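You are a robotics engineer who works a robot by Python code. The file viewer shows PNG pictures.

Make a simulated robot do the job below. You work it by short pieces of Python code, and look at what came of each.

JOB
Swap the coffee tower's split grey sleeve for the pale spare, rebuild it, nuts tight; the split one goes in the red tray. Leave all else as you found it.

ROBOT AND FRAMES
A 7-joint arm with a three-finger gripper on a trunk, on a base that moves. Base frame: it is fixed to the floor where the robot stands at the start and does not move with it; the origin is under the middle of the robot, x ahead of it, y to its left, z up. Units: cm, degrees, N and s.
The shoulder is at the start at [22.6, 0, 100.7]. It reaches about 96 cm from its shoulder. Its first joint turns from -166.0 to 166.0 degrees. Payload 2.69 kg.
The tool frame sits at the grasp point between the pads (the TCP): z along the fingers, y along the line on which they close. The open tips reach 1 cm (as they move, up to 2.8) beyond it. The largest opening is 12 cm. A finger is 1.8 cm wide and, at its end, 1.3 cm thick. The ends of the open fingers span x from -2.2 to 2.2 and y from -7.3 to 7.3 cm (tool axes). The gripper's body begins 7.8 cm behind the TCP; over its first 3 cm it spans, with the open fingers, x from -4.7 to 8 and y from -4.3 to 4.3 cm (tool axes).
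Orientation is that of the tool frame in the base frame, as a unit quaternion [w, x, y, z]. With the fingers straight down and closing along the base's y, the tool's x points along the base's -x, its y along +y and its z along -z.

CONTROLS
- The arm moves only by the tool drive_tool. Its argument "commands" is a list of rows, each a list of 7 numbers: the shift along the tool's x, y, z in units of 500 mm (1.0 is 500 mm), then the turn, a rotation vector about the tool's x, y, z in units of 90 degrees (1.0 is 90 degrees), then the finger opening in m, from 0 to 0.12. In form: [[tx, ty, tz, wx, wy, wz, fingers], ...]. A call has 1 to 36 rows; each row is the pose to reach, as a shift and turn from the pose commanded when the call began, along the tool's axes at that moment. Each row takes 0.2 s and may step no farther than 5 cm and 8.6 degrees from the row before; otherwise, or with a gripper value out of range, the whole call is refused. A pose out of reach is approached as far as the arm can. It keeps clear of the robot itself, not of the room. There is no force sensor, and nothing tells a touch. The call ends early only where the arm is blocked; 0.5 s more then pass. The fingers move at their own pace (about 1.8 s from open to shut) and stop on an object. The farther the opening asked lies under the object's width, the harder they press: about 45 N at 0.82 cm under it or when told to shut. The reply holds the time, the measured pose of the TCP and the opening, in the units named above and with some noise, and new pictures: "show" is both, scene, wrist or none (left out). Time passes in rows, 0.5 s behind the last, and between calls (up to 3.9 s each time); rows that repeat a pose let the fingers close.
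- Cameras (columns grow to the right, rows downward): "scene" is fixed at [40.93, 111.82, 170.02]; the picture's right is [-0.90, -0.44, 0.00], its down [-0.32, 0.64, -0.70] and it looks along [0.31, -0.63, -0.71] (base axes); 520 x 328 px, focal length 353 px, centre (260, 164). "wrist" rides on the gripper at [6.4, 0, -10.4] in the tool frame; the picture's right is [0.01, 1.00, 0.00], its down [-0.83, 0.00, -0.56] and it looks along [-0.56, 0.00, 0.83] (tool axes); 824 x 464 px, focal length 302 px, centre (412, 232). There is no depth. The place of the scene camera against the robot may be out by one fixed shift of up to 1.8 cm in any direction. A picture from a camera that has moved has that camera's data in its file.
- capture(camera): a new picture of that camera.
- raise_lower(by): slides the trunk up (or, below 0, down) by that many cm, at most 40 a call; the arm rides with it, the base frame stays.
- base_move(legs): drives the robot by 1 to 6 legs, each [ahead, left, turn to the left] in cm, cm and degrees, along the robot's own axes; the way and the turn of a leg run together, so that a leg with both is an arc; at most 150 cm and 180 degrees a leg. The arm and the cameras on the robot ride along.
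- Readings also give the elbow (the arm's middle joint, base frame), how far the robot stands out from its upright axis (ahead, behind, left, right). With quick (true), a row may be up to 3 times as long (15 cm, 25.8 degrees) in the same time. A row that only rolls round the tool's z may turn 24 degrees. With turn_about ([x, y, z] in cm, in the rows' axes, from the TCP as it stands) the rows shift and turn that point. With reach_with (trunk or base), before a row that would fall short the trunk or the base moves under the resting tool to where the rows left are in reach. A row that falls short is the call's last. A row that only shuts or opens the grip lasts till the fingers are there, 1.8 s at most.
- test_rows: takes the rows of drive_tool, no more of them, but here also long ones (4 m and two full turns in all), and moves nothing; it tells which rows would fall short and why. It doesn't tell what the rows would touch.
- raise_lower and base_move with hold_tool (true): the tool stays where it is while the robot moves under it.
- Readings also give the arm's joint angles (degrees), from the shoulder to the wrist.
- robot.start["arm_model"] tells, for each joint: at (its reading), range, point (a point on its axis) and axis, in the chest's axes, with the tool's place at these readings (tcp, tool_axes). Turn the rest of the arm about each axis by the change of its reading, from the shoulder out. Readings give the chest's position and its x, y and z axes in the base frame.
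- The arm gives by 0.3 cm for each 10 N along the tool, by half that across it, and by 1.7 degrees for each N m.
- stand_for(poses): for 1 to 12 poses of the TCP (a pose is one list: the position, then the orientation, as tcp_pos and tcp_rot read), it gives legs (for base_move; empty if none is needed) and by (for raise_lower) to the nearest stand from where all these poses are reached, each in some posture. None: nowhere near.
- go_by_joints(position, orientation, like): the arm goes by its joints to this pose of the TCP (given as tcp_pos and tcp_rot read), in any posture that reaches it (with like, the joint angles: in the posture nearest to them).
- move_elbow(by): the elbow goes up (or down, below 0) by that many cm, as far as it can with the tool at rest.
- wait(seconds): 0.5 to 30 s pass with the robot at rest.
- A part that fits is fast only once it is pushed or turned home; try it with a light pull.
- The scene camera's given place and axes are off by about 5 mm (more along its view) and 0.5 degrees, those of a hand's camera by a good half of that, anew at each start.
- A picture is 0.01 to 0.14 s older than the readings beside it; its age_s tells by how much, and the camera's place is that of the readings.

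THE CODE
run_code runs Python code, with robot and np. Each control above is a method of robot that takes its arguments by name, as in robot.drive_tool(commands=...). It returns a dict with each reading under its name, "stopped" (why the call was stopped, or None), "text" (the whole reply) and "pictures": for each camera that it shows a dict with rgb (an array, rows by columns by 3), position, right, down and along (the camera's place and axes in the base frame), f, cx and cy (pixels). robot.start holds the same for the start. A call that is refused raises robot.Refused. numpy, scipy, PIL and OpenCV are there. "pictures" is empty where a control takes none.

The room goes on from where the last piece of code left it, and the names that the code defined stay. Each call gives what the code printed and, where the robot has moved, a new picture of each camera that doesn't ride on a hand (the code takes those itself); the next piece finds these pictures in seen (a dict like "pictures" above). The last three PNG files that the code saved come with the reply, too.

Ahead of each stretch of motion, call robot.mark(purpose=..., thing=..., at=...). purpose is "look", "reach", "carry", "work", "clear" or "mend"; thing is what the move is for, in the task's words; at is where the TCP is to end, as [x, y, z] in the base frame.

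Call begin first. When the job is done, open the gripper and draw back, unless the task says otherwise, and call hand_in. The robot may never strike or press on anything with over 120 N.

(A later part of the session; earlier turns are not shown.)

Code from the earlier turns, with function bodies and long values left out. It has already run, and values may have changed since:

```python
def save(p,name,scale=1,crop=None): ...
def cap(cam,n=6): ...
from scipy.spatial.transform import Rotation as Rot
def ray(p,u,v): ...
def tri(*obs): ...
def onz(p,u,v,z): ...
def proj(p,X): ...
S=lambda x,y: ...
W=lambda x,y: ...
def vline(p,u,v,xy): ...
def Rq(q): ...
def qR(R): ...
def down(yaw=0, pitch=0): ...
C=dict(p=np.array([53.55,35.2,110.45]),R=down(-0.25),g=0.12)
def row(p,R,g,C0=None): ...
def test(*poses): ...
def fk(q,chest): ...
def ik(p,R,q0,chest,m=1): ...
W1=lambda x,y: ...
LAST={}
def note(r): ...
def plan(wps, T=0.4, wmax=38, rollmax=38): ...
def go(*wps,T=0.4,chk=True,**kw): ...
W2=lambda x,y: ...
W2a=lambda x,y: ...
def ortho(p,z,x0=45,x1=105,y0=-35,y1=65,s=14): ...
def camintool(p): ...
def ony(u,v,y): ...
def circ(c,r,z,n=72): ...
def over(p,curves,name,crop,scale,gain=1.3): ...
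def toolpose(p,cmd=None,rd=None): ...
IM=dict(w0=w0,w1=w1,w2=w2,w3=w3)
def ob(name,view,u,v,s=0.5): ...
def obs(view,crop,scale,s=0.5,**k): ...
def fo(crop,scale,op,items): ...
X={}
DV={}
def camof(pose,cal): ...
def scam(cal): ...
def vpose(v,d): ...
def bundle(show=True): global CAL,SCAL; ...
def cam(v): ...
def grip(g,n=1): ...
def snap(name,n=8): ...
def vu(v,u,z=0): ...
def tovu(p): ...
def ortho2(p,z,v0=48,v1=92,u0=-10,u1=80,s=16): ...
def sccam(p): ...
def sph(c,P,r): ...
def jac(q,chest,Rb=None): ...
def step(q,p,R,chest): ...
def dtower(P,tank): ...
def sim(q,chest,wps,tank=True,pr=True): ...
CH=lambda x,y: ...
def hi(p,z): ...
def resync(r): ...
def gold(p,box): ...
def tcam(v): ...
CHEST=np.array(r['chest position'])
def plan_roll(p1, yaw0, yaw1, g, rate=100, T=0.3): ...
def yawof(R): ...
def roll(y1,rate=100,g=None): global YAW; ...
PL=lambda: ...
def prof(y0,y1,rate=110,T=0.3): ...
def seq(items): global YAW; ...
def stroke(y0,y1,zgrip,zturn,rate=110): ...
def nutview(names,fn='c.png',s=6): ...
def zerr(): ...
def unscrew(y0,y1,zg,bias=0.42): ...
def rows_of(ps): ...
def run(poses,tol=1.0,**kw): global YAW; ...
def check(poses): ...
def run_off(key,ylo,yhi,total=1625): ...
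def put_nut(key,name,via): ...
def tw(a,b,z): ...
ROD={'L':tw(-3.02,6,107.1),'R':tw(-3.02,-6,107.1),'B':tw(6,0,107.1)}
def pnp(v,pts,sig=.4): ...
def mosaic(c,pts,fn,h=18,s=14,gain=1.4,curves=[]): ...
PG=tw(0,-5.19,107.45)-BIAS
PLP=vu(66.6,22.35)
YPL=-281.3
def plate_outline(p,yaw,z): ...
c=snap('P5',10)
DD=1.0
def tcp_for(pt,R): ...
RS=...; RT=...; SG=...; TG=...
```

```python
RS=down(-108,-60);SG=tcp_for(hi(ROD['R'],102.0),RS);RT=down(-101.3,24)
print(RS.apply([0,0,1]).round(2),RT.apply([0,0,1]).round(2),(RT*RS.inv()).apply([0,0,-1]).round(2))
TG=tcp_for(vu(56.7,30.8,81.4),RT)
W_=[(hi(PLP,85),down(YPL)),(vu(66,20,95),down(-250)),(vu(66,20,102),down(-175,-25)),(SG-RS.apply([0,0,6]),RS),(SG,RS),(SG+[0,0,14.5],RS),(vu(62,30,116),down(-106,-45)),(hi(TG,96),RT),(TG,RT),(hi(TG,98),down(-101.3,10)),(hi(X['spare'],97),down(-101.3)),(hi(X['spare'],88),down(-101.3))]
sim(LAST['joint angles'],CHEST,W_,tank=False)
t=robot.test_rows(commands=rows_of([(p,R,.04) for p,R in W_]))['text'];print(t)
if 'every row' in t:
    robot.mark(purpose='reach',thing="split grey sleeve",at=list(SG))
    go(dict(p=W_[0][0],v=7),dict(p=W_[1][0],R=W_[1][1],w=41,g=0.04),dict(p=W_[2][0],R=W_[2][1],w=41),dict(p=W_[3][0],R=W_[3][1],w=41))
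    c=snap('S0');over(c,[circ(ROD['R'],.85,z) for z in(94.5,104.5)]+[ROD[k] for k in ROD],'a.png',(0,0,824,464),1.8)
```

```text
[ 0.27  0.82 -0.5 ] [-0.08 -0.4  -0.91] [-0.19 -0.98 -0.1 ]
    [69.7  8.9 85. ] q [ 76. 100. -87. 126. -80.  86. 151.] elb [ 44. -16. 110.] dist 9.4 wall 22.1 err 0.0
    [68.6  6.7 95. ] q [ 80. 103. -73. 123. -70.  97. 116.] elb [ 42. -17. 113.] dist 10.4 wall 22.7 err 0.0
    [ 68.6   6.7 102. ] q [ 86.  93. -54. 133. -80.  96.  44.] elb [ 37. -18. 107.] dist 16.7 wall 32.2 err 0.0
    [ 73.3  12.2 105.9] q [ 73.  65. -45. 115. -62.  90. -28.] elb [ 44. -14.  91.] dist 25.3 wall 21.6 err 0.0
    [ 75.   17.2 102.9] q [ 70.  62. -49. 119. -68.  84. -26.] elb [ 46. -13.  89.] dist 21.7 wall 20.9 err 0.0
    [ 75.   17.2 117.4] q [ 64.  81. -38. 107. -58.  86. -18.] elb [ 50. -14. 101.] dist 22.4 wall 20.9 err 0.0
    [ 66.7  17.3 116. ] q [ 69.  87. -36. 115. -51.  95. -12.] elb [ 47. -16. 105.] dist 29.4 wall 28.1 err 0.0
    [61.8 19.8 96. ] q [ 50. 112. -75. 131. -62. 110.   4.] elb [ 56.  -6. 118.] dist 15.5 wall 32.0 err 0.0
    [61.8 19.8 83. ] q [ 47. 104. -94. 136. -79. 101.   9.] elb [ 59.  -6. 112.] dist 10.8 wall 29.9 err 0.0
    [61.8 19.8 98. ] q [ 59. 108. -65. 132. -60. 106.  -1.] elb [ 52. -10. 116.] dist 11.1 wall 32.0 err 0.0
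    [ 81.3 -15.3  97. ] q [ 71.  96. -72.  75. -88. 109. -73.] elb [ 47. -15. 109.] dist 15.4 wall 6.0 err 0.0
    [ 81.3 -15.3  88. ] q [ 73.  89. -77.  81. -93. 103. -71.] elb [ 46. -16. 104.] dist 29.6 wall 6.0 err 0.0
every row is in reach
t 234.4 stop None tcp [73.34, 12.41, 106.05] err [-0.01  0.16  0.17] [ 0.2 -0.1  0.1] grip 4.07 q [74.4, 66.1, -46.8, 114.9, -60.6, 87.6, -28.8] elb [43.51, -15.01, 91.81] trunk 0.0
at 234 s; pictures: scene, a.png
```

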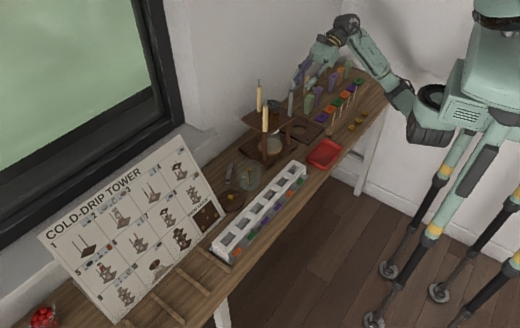

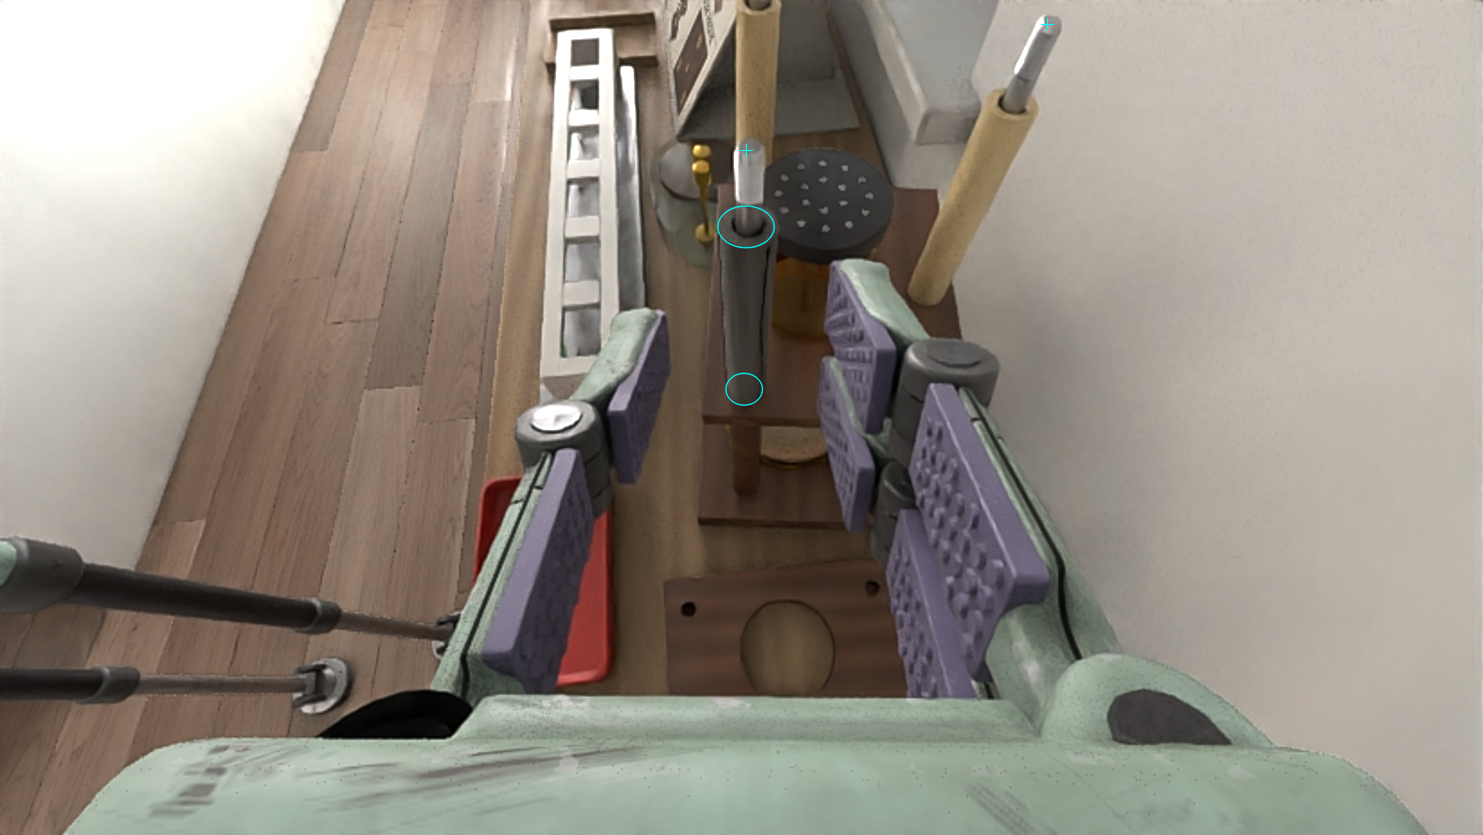

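```python
over(cam('S0'),[circ(ROD['R'],.9,104.5),circ(ROD['R'],.5,104.5),circ(ROD['R'],.31,107.1),circ(ROD['B'],.9,104.5),circ(ROD['B'],.5,104.5),circ(ROD['B'],.31,107.1)],'b.png',(390,0,600,150),7)
BIAS=np.array([0,0.05,0.15])
go(dict(p=SG-BIAS,v=6,g=0.034))
grip(0.012)
snap('S1')
robot.mark(purpose='carry',thing="split grey sleeve",at=list(TG))
go(dict(p=SG-BIAS+[0,0,2],v=3),dict(p=SG-BIAS+[0,0,14.6],v=7),tol=.6)
c=snap('S2');save(np.hstack([IM['S1']['rgb'][:400,250:600],IM['S2']['rgb'][:400,250:600]]),'a.png',2.2)
```

```text
t 236.1 stop None tcp [75.02, 17.1, 102.65] err [ 0.06 -0.04 -0.08] [ 0.2 -0.1  0.1] grip 3.44 q [71.6, 63.3, -51.7, 118.9, -67.0, 82.4, -26.8] elb [44.99, -13.84, 89.63] trunk 0.0
t 237.3 stop None tcp [75.03, 17.09, 102.65] err [ 0.07 -0.05 -0.08] [ 0.2 -0.1  0.1] grip 1.79 q [71.6, 63.3, -51.7, 118.9, -67.0, 82.4, -26.8] elb [44.99, -13.84, 89.63] trunk 0.0
t 240.9 stop None tcp [74.98, 17.12, 117.49] err [ 0.02 -0.02  0.17] [ 0.2 -0.1  0.1] grip 1.79 q [64.7, 81.6, -40.0, 107.0, -56.3, 84.4, -19.2] elb [49.29, -14.8, 101.36] trunk 0.0
at 241 s; pictures: scene, b.png, a.png
```

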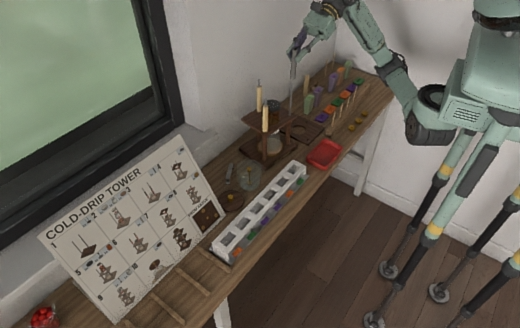

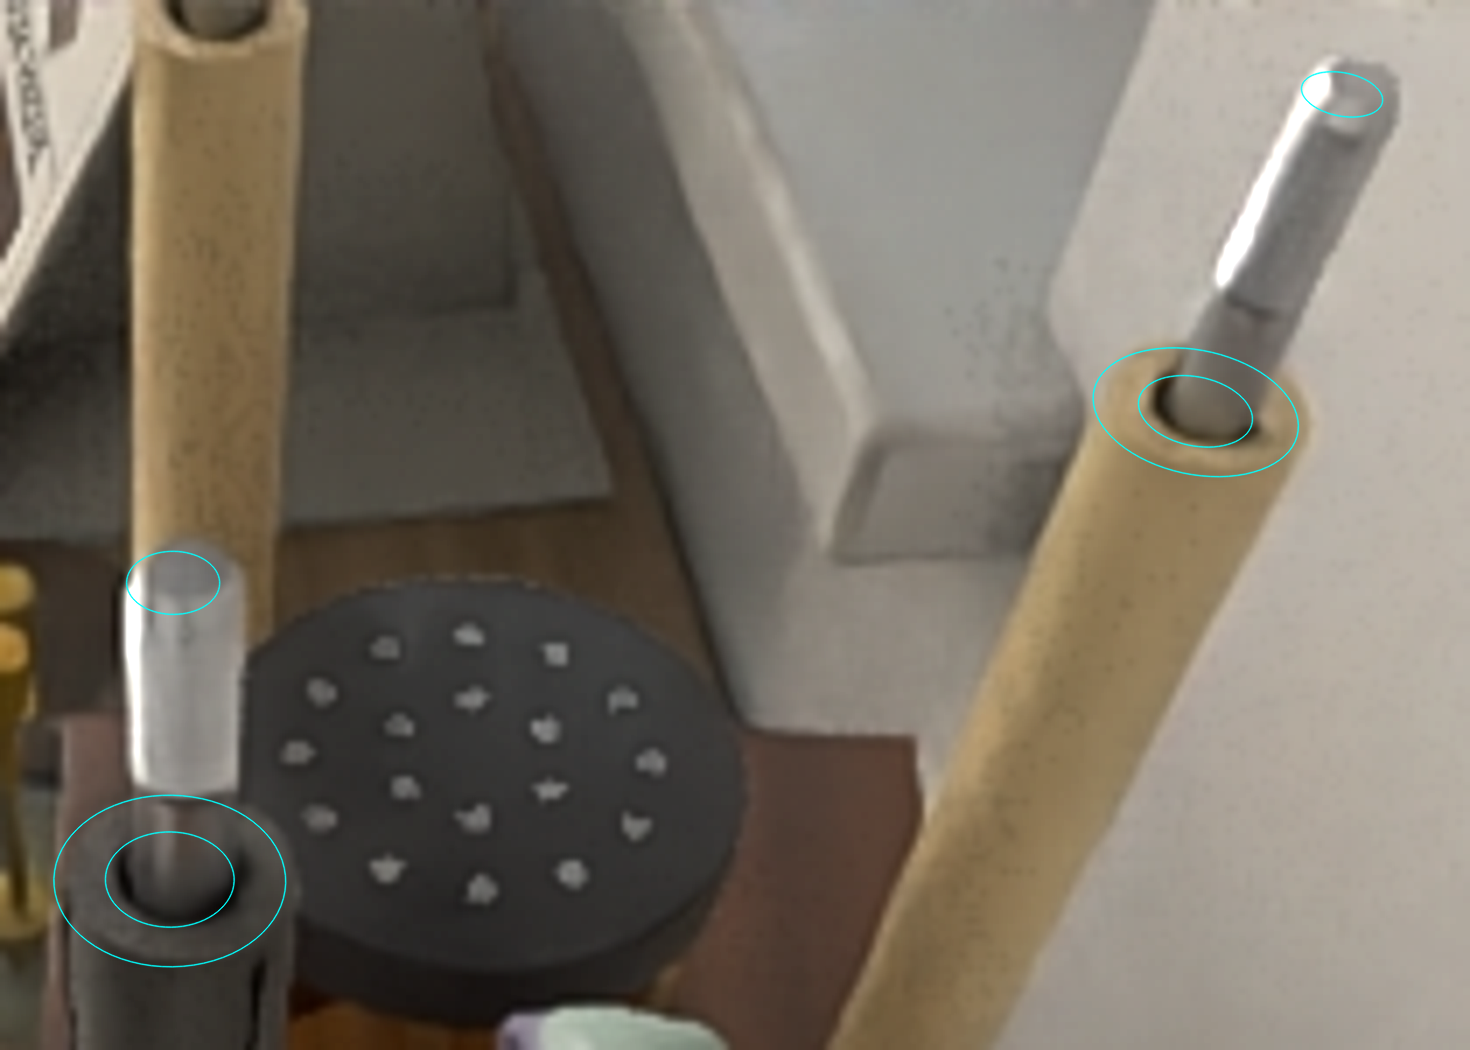

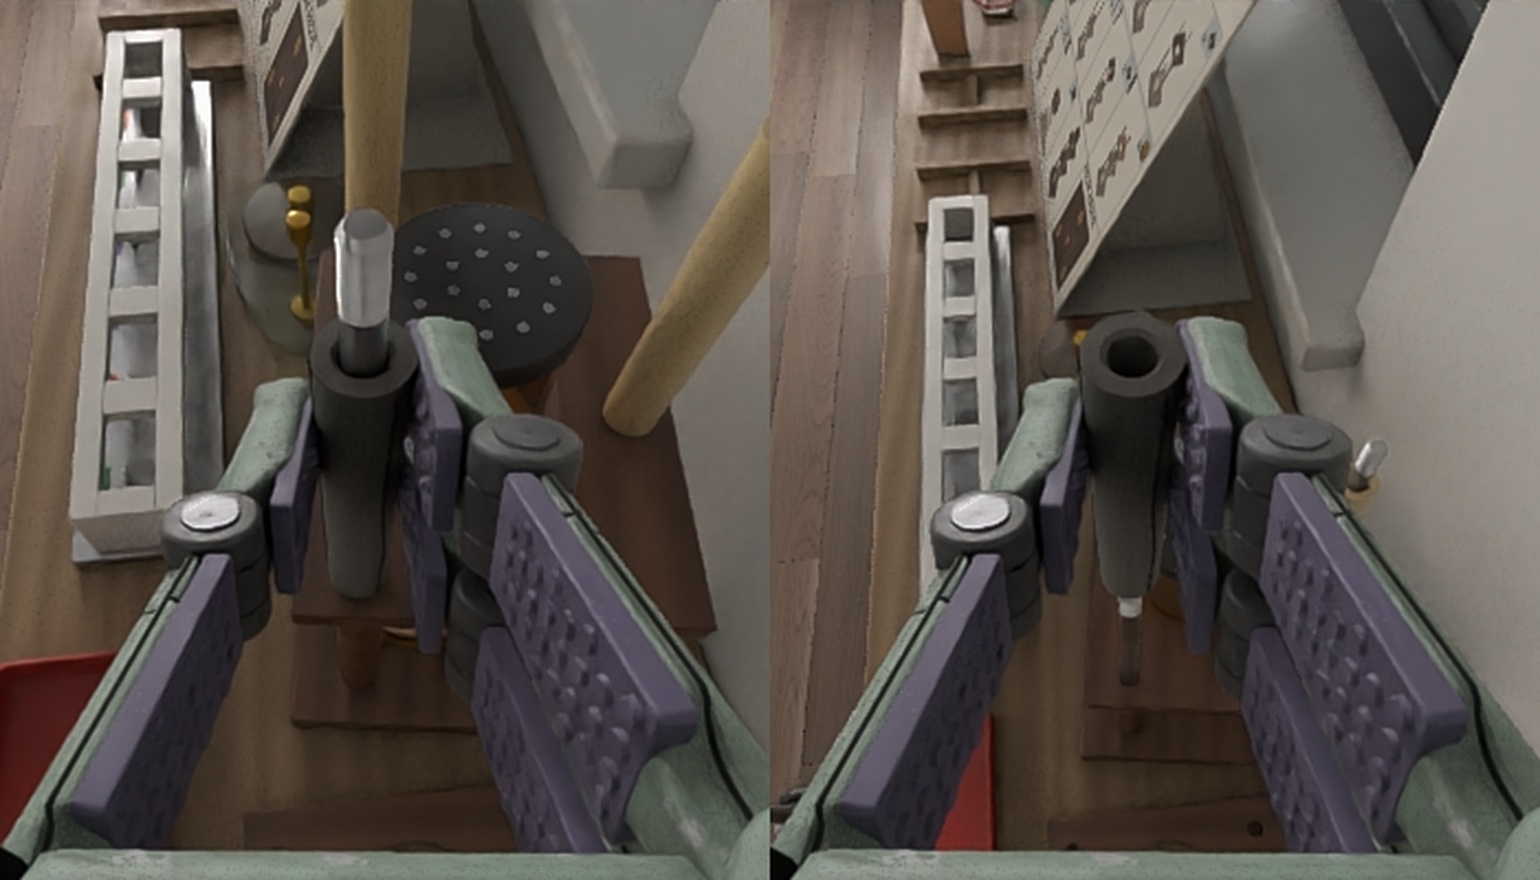

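```python
RT=down(-101.3,22);TG=tcp_for(vu(56.8,30.9,81.4),RT)
go(dict(p=vu(62,30,116),R=down(-106,-45),v=16),dict(p=hi(TG,96),R=RT,v=18,w=40),dict(p=TG+[0,0,4],v=12))
c=snap('S3')
d_=(RT*RS.inv()).apply([0,0,-1]);gp=vu(56.8,30.9,81.4)
rim=np.array([vu(a,b,81.0) for a,b in[(52.6,21.9),(61,21.9),(61,35.5),(52.6,35.5),(52.6,21.9)]])
over(c,[np.array([gp-2.5*d_,gp+7.5*d_]),rim],'a.png',(0,0,824,464),1.8)
over(sccam(cap('scene',20)),[np.array([gp-2.5*d_,gp+7.5*d_]),rim],'b.png',(280,90,370,180),10)
```

```text
t 244.8 stop None tcp [61.89, 19.89, 87.21] err [0.01 0.08 0.19] [-0.   0.  -0.2] grip 1.79 q [48.6, 109.9, -88.3, 135.1, -72.3, 99.2, 6.1] elb [56.89, -6.32, 115.94] trunk 0.0
at 245 s; pictures: scene, a.png, b.png
```

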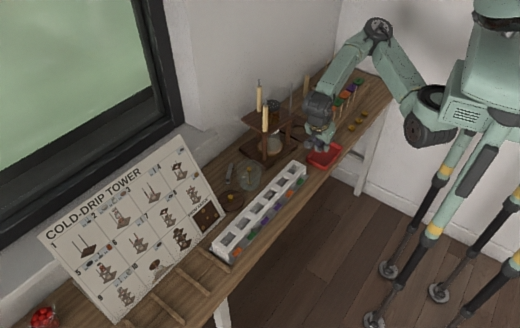

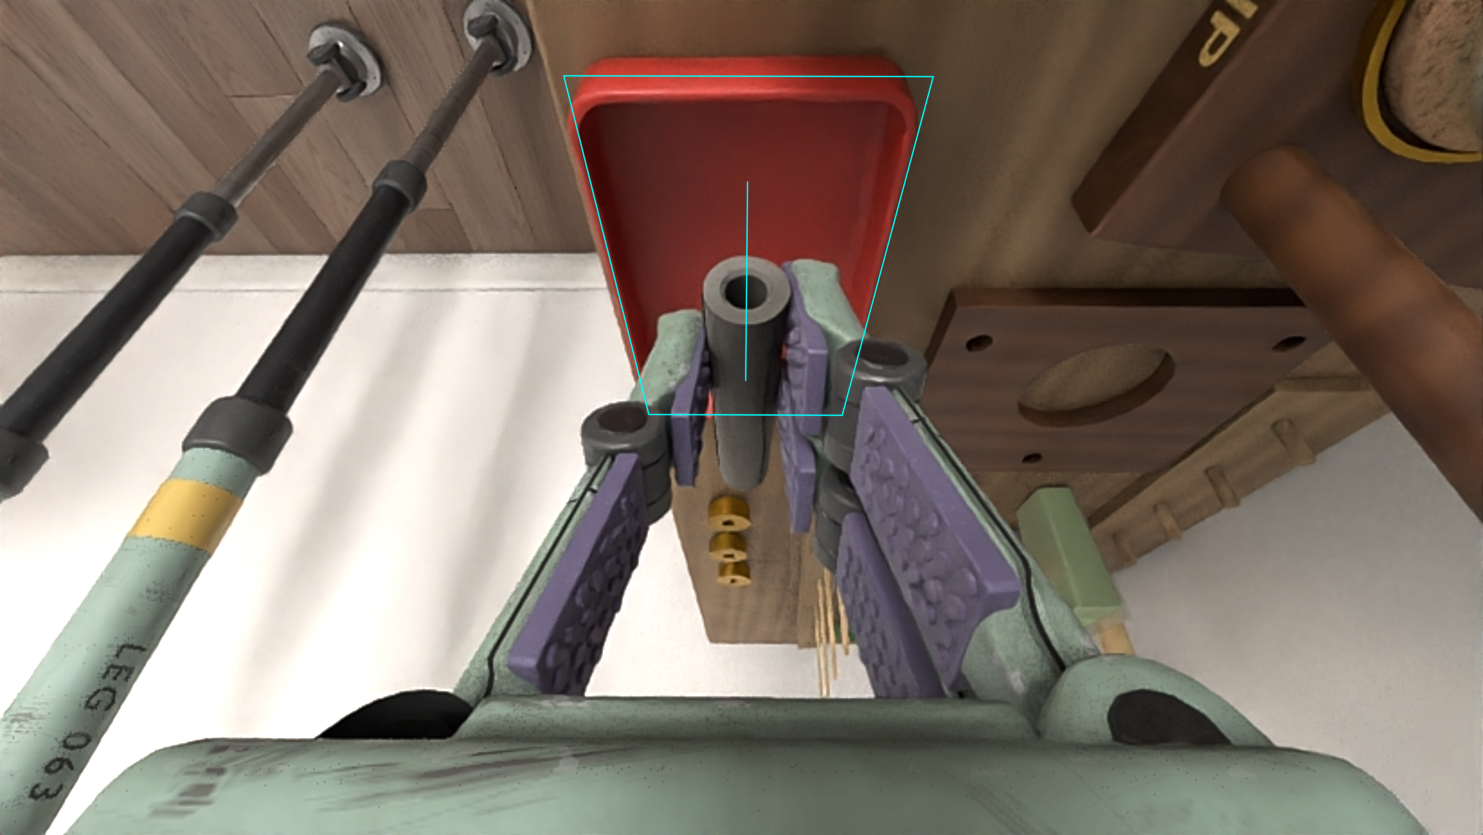

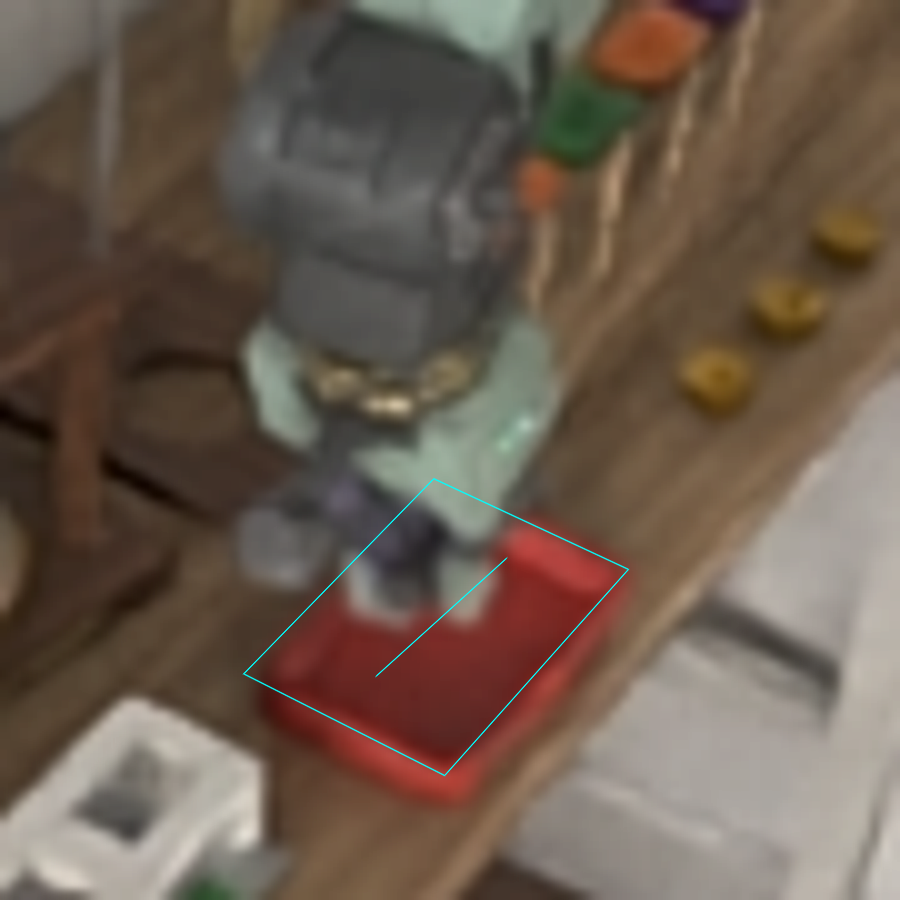

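```python
go(dict(p=TG+[0,0,1],v=6),dict(p=TG+[0,0,-.17],v=2.5))
snap('S4');print(zerr())
robot.mark(purpose='clear',thing="split grey sleeve",at=list(TG+[0,0,10]))
grip(0.029)
go(dict(p=TG+[0,0,6],v=9))
c=snap('S5');save(np.hstack([IM['S4']['rgb'][:400,250:600],IM['S5']['rgb'][:400,250:600]]),'a.png',2.2)
SPY=-101.3
robot.mark(purpose='reach',thing="pale spare sleeve",at=list(hi(X['spare'],88.2)))
go(dict(p=vu(58,25,98),R=down(SPY,12),v=18,g=0.036),dict(p=hi(vu(80,3),100),R=down(SPY),v=22),dict(p=hi(X['spare'],94),v=10))
c=snap('S6');over(c,[circ(X['spare'],.9,89.6),circ(X['spare'],.9,79.7)],'b.png',(0,0,824,464),1.8)
over(c,[circ(X['spare'],.9,89.6),circ(X['spare'],.9,79.7)],'c.png',(350,90,480,220),8)
```

```text
t 246.4 stop None tcp [62.04, 19.81, 82.97] err [ 0.16 -0.    0.12] [-0.2  0.2 -0.2] grip 1.79 q [46.8, 107.2, -95.1, 135.6, -78.3, 96.3, 7.7] elb [57.98, -5.95, 114.09] trunk 0.0
0.1439597864674198
t 247.2 stop None tcp [62.04, 19.82, 82.97] err [0.16 0.01 0.12] [-0.   0.  -0.2] grip 2.9 q [46.8, 107.2, -95.1, 135.7, -78.3, 96.3, 7.7] elb [57.98, -5.95, 114.09] trunk 0.0
t 248.8 stop None tcp [61.91, 19.63, 89.27] err [ 0.03 -0.18  0.25] [-0.1 -0.  -0. ] grip 2.9 q [49.8, 111.5, -85.2, 134.5, -69.4, 100.4, 4.7] elb [56.24, -6.55, 117.39] trunk 0.0
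t 252.5 stop None tcp [81.36, -15.31, 94.17] err [0.08 0.02 0.17] [ 0.   0.2 -0.1] grip 3.58 q [72.6, 102.2, -84.0, 77.5, -79.2, 98.5, -72.5] elb [45.77, -15.64, 111.75] trunk 0.0
at 252 s; pictures: scene, a.png, b.png, c.png
```

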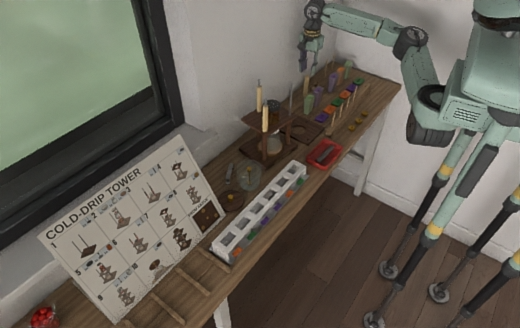

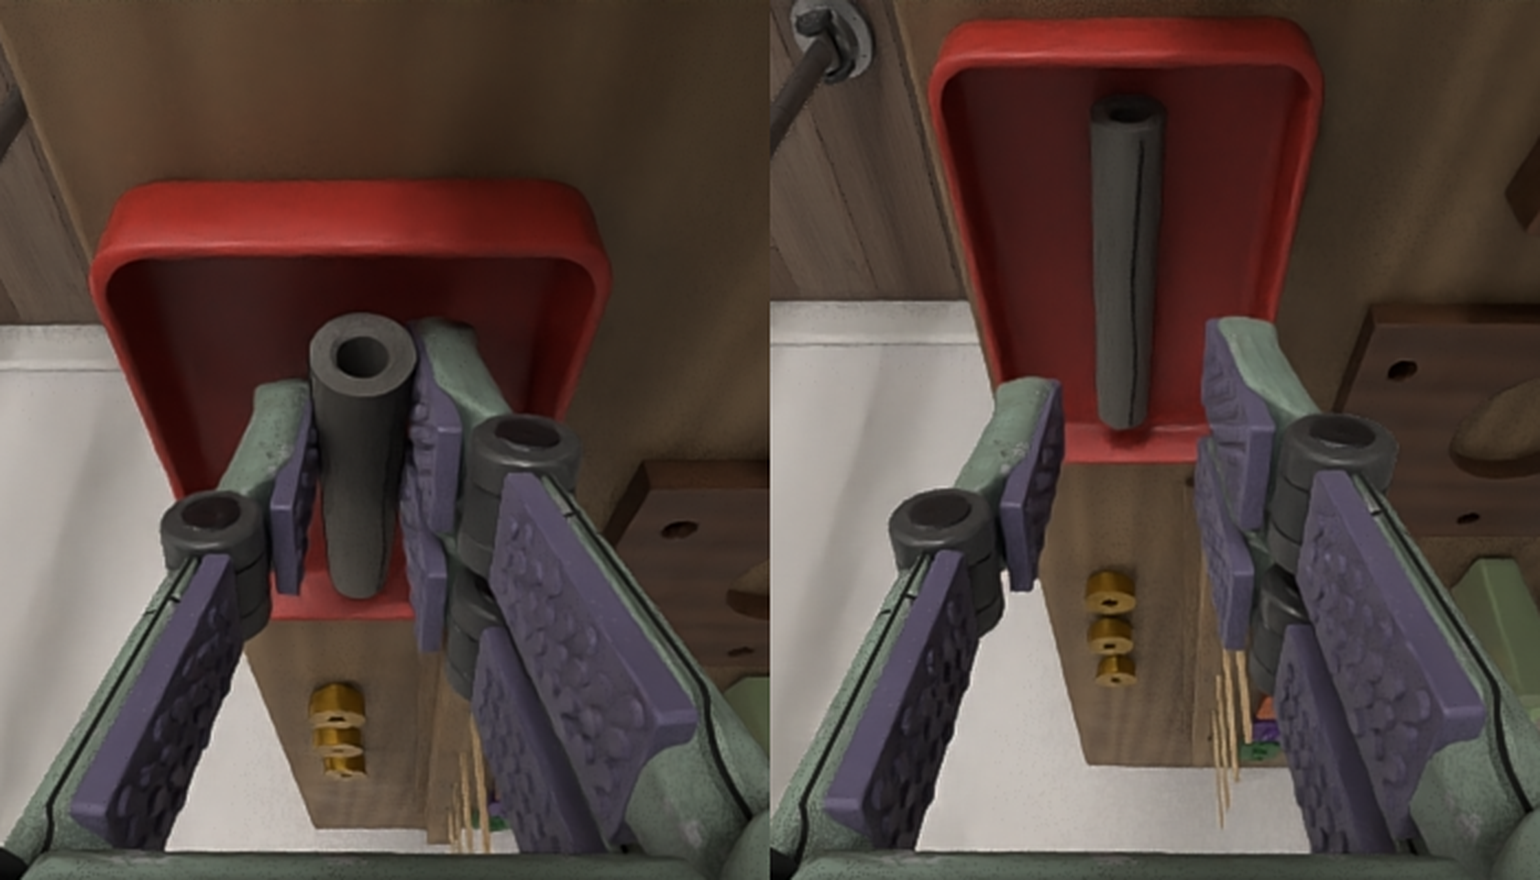

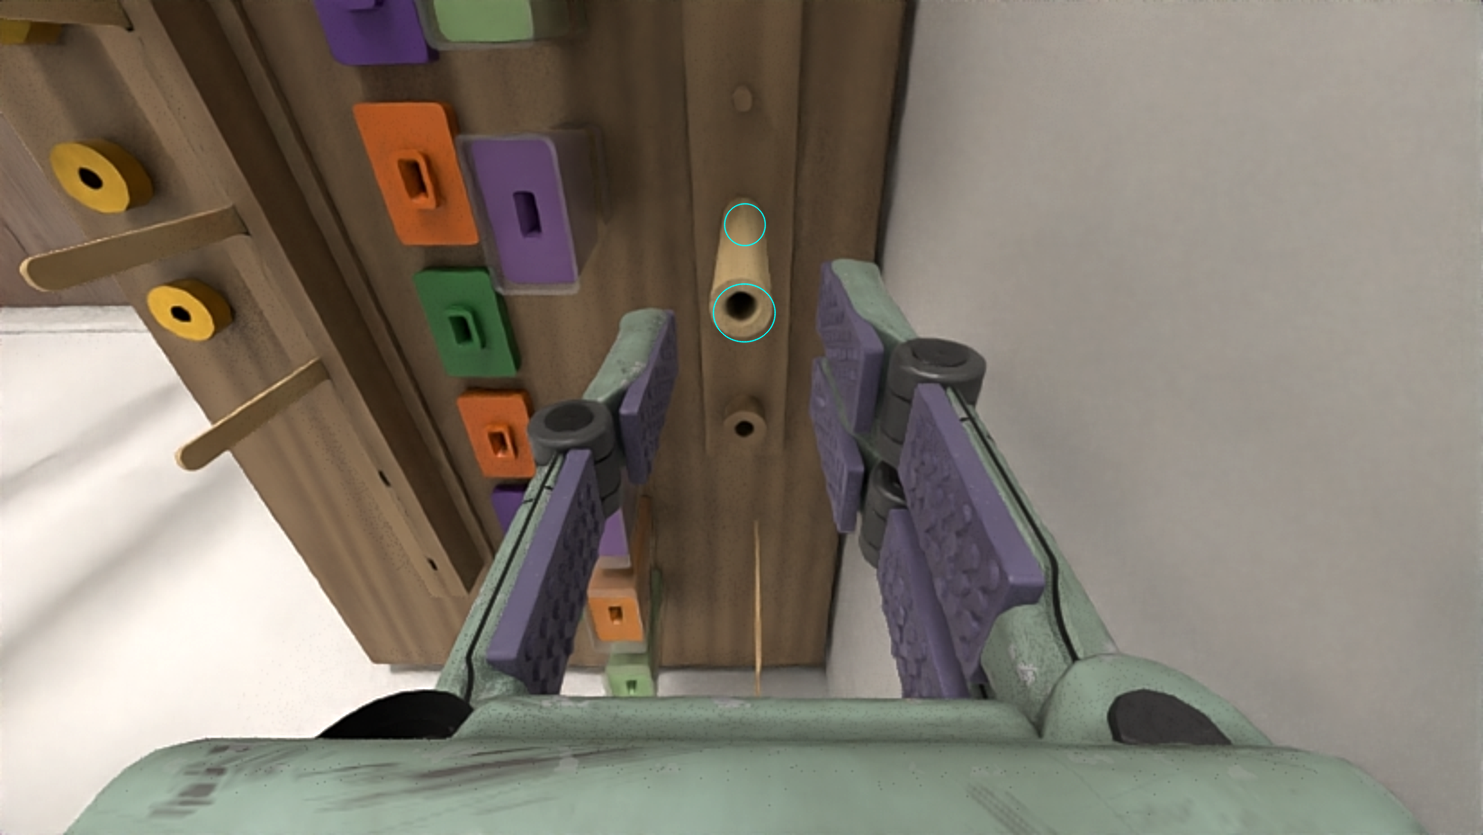

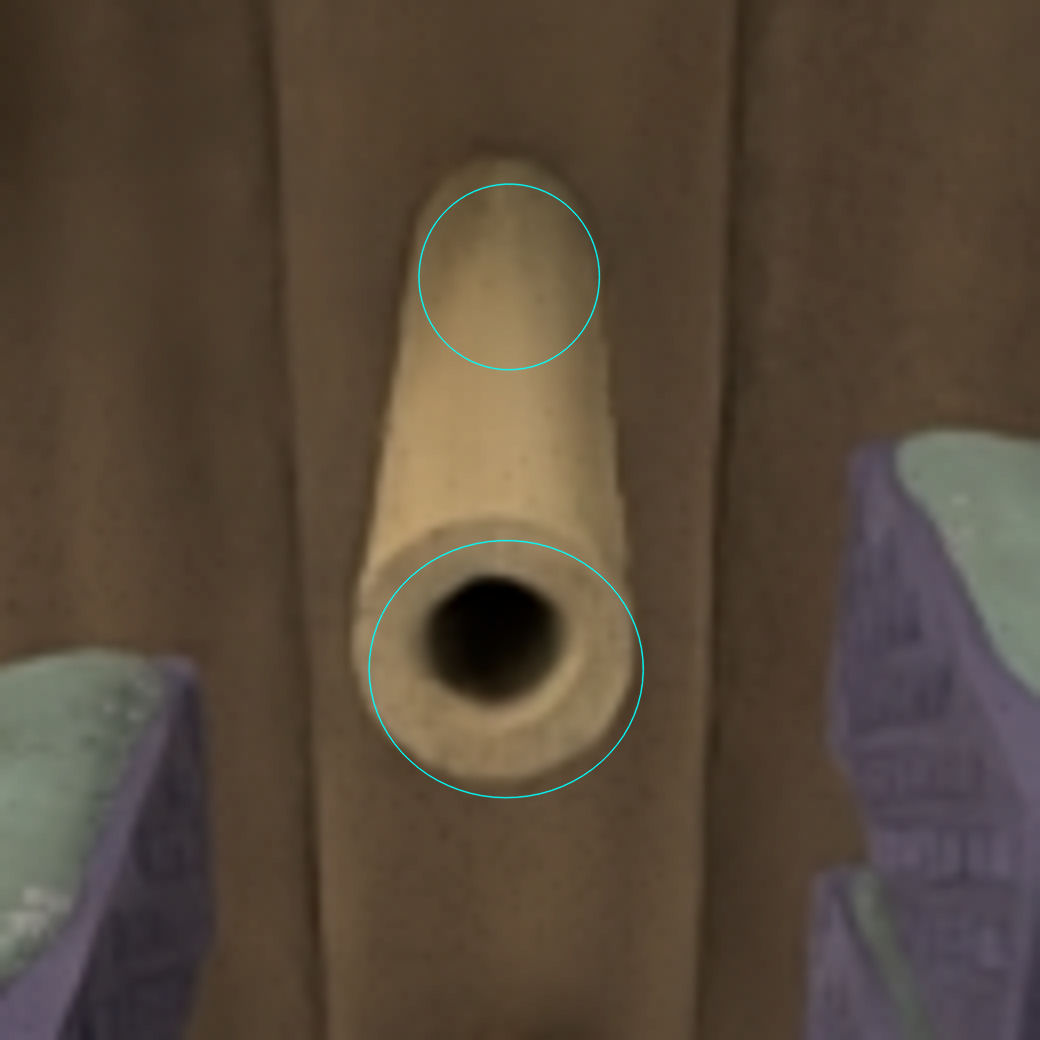

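```python
obs('S6',(350,90),8,.3,spare=(494,648));obs('S6',(0,0),1.8,.6,holder=(744,427),orange=(412,180));bundle(False);print(X['spare'])
c=cam('S6')
for z in (89.5,89.75,90): print(z,onz(c,350+494/8,90+648/8,z),onz(c,350+500/8,90+250/8,z-10))
Pact=vpose('S6',DV['S6'])[0];BIAS=Pact-C['p'];print('bias',BIAS)
SP=onz(c,350+494/8,90+648/8,89.75)
go(dict(p=hi(SP,92.5)-BIAS,v=6),dict(p=hi(SP,88.3)-BIAS,v=5,g=0.032))
snap('S7')
grip(0.009)
snap('S8')
robot.mark(purpose='carry',thing="pale spare sleeve",at=list(hi(ROD['R'],103.1)))
go(dict(p=hi(SP,91.5)-BIAS,v=4),dict(p=hi(SP,99)-BIAS,v=10),tol=.6)
snap('S9',12)
save(np.hstack([IM[v]['rgb'][90:290,340:490] for v in('S7','S8','S9')]),'a.png',3.5)
```

```text
big orange w3 [-1.7 -0.5]
  big purple w1 [-2.   0.3]
  big bFL sc [0.2 1.9]
  big mFL w5 [ 1.4 -0. ]
  big mFR w5 [-1.9 -0.1]
[ 81.24706685 -15.17242255  89.49059844]
89.5 [ 81.25 -15.16  89.5 ] [ 81.28 -15.07  79.5 ]
89.75 [ 81.28 -15.06  89.75] [ 81.3  -15.01  79.75]
90 [ 81.3  -14.96  90.  ] [ 81.31 -14.95  80.  ]
bias [ 0.05849757 -0.05932414  0.04701836]
t 254.3 stop None tcp [81.21, -15.03, 88.45] err [-0.01 -0.03  0.2 ] [-0.1  0.1 -0.1] grip 3.22 q [73.7, 98.1, -87.2, 81.2, -82.4, 94.1, -70.9] elb [45.32, -16.62, 109.04] trunk 0.0
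t 255.2 stop None tcp [81.26, -15.01, 88.45] err [ 0.04 -0.01  0.2 ] [-0.1  0.1 -0.1] grip 1.64 q [73.6, 98.1, -87.2, 81.1, -82.4, 94.1, -70.9] elb [45.35, -16.15, 109.27] trunk 0.0
t 258.4 stop None tcp [81.28, -14.95, 98.96] err [0.06 0.05 0.01] [-0.1  0.1 -0.3] grip 1.64 q [71.4, 106.0, -81.6, 74.4, -76.5, 102.2, -73.3] elb [46.26, -14.89, 114.34] trunk 0.0
at 258 s; pictures: scene, a.png
```

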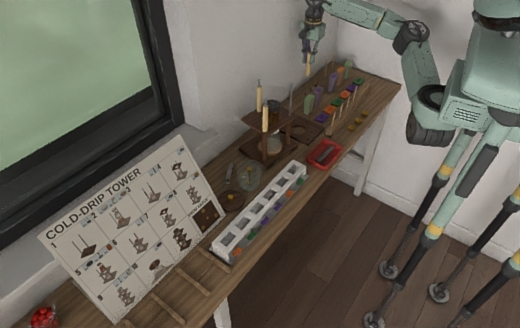

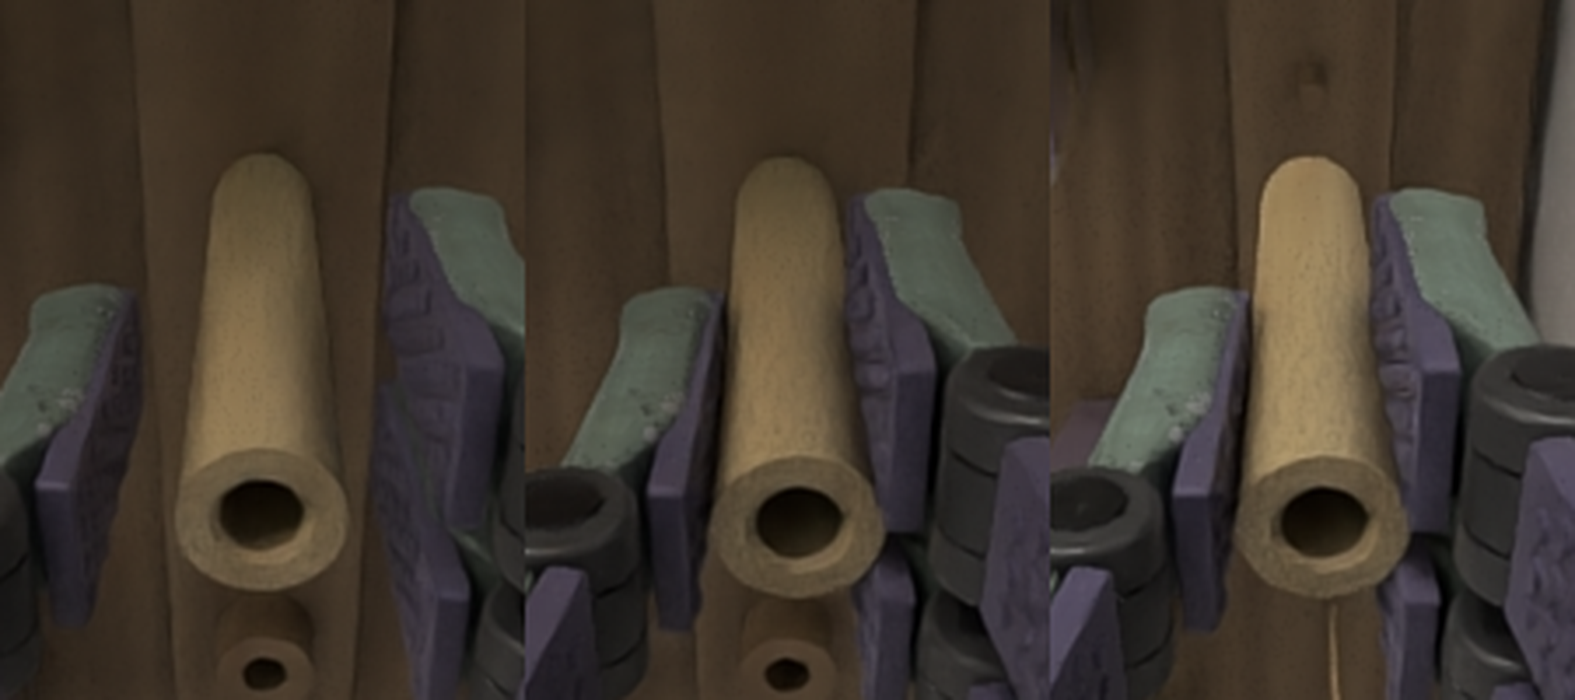

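```python
IM['S9']=cap('wrist',30)
def edges_sleeve(v,rows):
    a=IM[v]['rgb'].astype(float);out=[]
    for r_ in rows:
        s=a[r_-1:r_+2,385:445].mean(0);f=s[:,0]+s[:,1]-1.2*s[:,2];g=np.gradient(f)
        def pk(g,lo,hi):
            i=lo+np.argmax(g[lo:hi]);d=(g[i-1]-g[i+1])/(2*(g[i-1]-2*g[i]+g[i+1]));return 385+i+d+.5
        out.append((r_+.5,pk(g,5,28),pk(-g,32,57)))
    return np.array(out)
E=edges_sleeve('S9',range(150,222,8));print(np.c_[E,E[:,1:].mean(1),E[:,2]-E[:,1]].round(2))
c=tcam('S9')
over(c,[circ((0,0.05),.9,-1.35),circ((0,-0.1),.9,8.65)],'a.png',(370,120,460,275),8,1.5)
```

```text
[[150.5  400.13 429.07 414.6   28.94]
 [158.5  399.69 430.31 415.    30.62]
 [166.5  399.12 431.3  415.21  32.18]
 [174.5  398.37 431.23 414.8   32.85]
 [182.5  398.12 430.9  414.51  32.78]
 [190.5  399.16 432.22 415.69  33.06]
 [198.5  397.63 428.42 413.02  30.79]
 [206.5  396.78 434.06 415.42  37.28]
 [214.5  395.91 426.24 411.08  30.34]]
at 258 s; pictures: a.png
```

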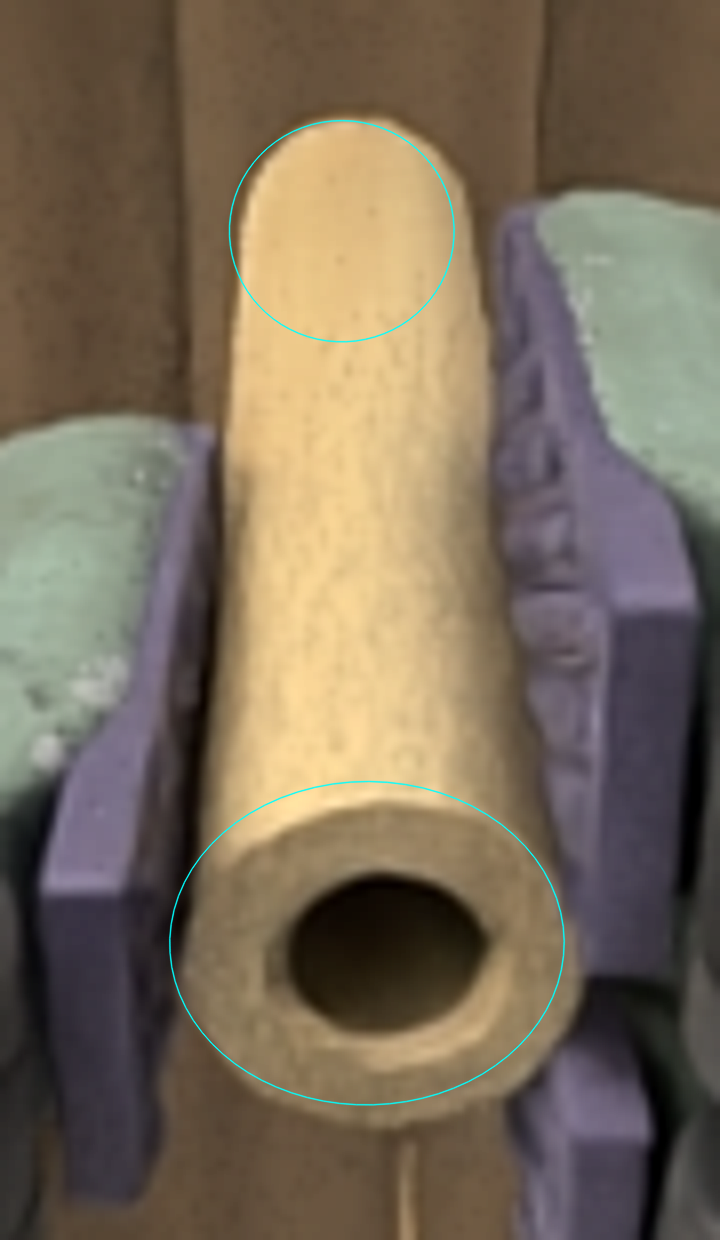

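```python
c=tcam('S7')
for z in (-1.5,-1.35,-1.2): print(z,onz(c,340+262/3.5,90+520/3.5,z),onz(c,340+262/3.5,90+152/3.5,z+10)-[.9,0,0])
c=tcam('S9')
ST=onz(c,370+385/8,120+964/8,-1.38);SB=onz(c,370+355/8,120+117/8,8.62)-[.9,0,0];print(ST,SB)
ax=(SB-ST)/np.linalg.norm(SB-ST)
def sleeve_pose(bottom,yaw):
    R=down(yaw);a=R.apply(ax);fix=Rot.align_vectors([[0,0,-1]],[a])[0];R=fix*R
    return np.array(bottom)-R.apply(SB),R
YS=15
p,R=sleeve_pose(hi(ROD['R'],108.2),YS);BIAS=np.array([0.02,-0.04,0.1])
go(dict(p=hi(vu(76,10),108),R=down(-65),v=18,w=41),dict(p=hi(vu(70.3,24),117.3),R=down(-15),v=18,w=41),dict(p=p-BIAS+[0,0,.3],R=R,v=10,w=41),dict(p=p-BIAS,v=2))
c=snap('S10',16)
over(c,[circ(ROD[k],.31,107.1) for k in 'BLR']+[circ(ROD['R'],.4,94.5),X['mFR'],X['mFL']],'a.png',(250,30,700,330),3.3)
```

```text
-1.5 [ 0.11  0.01 -1.5 ] [0.14 0.03 8.5 ]
-1.35 [ 0.01  0.02 -1.35] [0.1  0.03 8.65]
-1.2 [-0.1   0.02 -1.2 ] [0.06 0.03 8.8 ]
[-0.06  0.14 -1.38] [0.03 0.   8.62]
t 262.3 stop None tcp [75.47, 18.46, 116.77] err [ 0.08 -0.08  0.05] [-0.  -0.2 -0.1] grip 1.64 q [50.9, 119.6, -61.1, 88.0, -57.6, 115.0, -142.9] elb [53.44, -5.07, 122.85] trunk 0.0
at 262 s; pictures: scene, a.png
```

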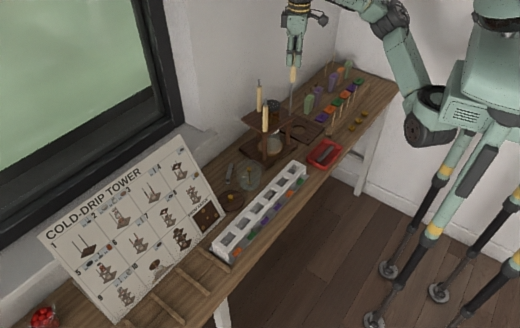

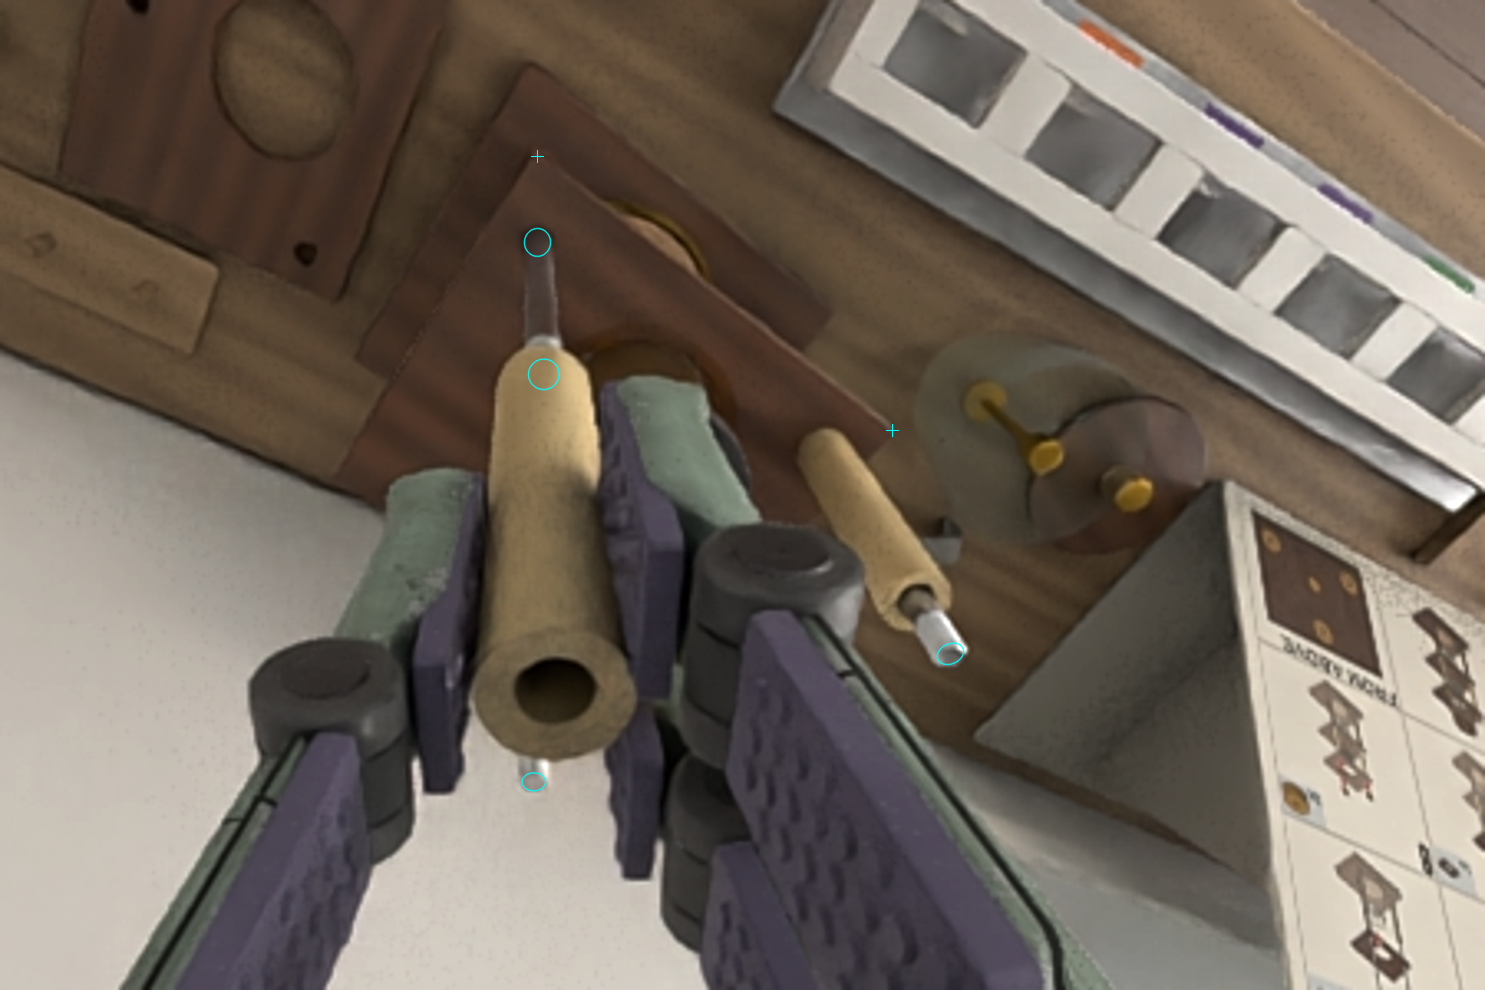

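```python
c=cam('S10')
M=mosaic(c,[hi(ROD['R'],104.5),ROD['L'],ROD['B']],'a.png',h=20,s=13,curves=[circ(ROD[k],.31,107.1) for k in 'BL']+[circ(ROD['R'],.4,105.3),circ(ROD['R'],.9,108.2)])
```

```text
at 262 s; pictures: a.png
```

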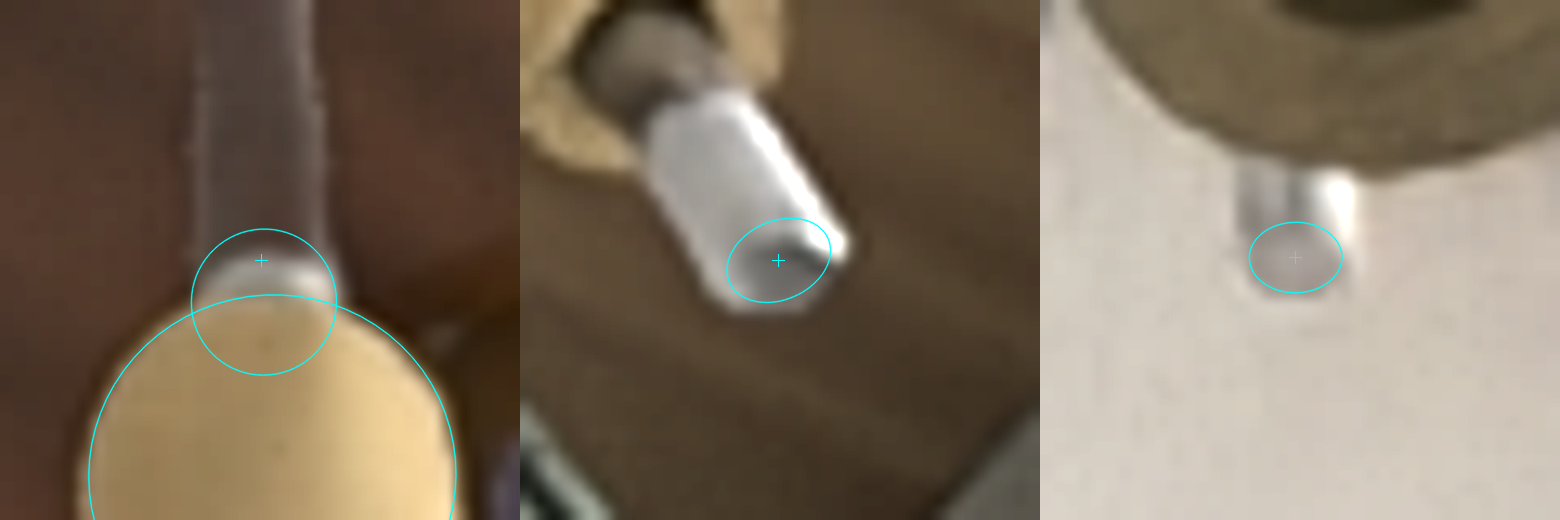

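```python
P,R=pnp('S10',[(ROD['L'],M(1,785,271)),(ROD['B'],M(2,1296,262))])
bot=P+R.apply(SB);d=hi(ROD['R'],0)-hi(bot,0);print('bottom',bot,'shift',d)
p0=C['p']+d;zb=bot[2]
go(dict(p=p0+[0,0,-.5],v=1.5),dict(p=p0+[0,0,-2.4],v=2),tol=.6)
e=zerr();print(e);snap('S11')
if e<0.3:
    go(dict(p=p0+[0,0,95.6-zb],v=6),dict(p=p0+[0,0,94.3-zb],v=2),tol=.7)
    print(zerr());c=snap('S12');save(np.hstack([IM[v]['rgb'][30:330,300:560] for v in('S11','S12')]),'a.png',3)
```

```text
S10 actual-cmd [ 0.028 -0.1   -0.002] [-0.04 -0.08  0.03] res [-0.2 -0.2  0.1  0.1]
bottom [ 75.44302036  18.56254703 108.09773822] shift [-0.0191728   0.06649151  0.        ]
t 264.5 stop None tcp [75.44, 18.64, 114.33] err [0.07 0.03 0.01] [-0.1 -0.1  0.1] grip 1.64 q [51.8, 117.4, -61.8, 91.8, -58.6, 112.9, -141.5] elb [53.5, -5.99, 121.33] trunk 0.0
-0.023630525806709102
t 267.5 stop None tcp [75.35, 18.56, 103.07] err [-0.02 -0.05  0.15] [-0.  -0.2  0.1] grip 1.64 q [55.3, 108.5, -68.4, 106.1, -65.4, 103.4, -137.9] elb [53.84, -9.28, 116.57] trunk 0.0
0.14037931441117735
at 268 s; pictures: scene, a.png
```

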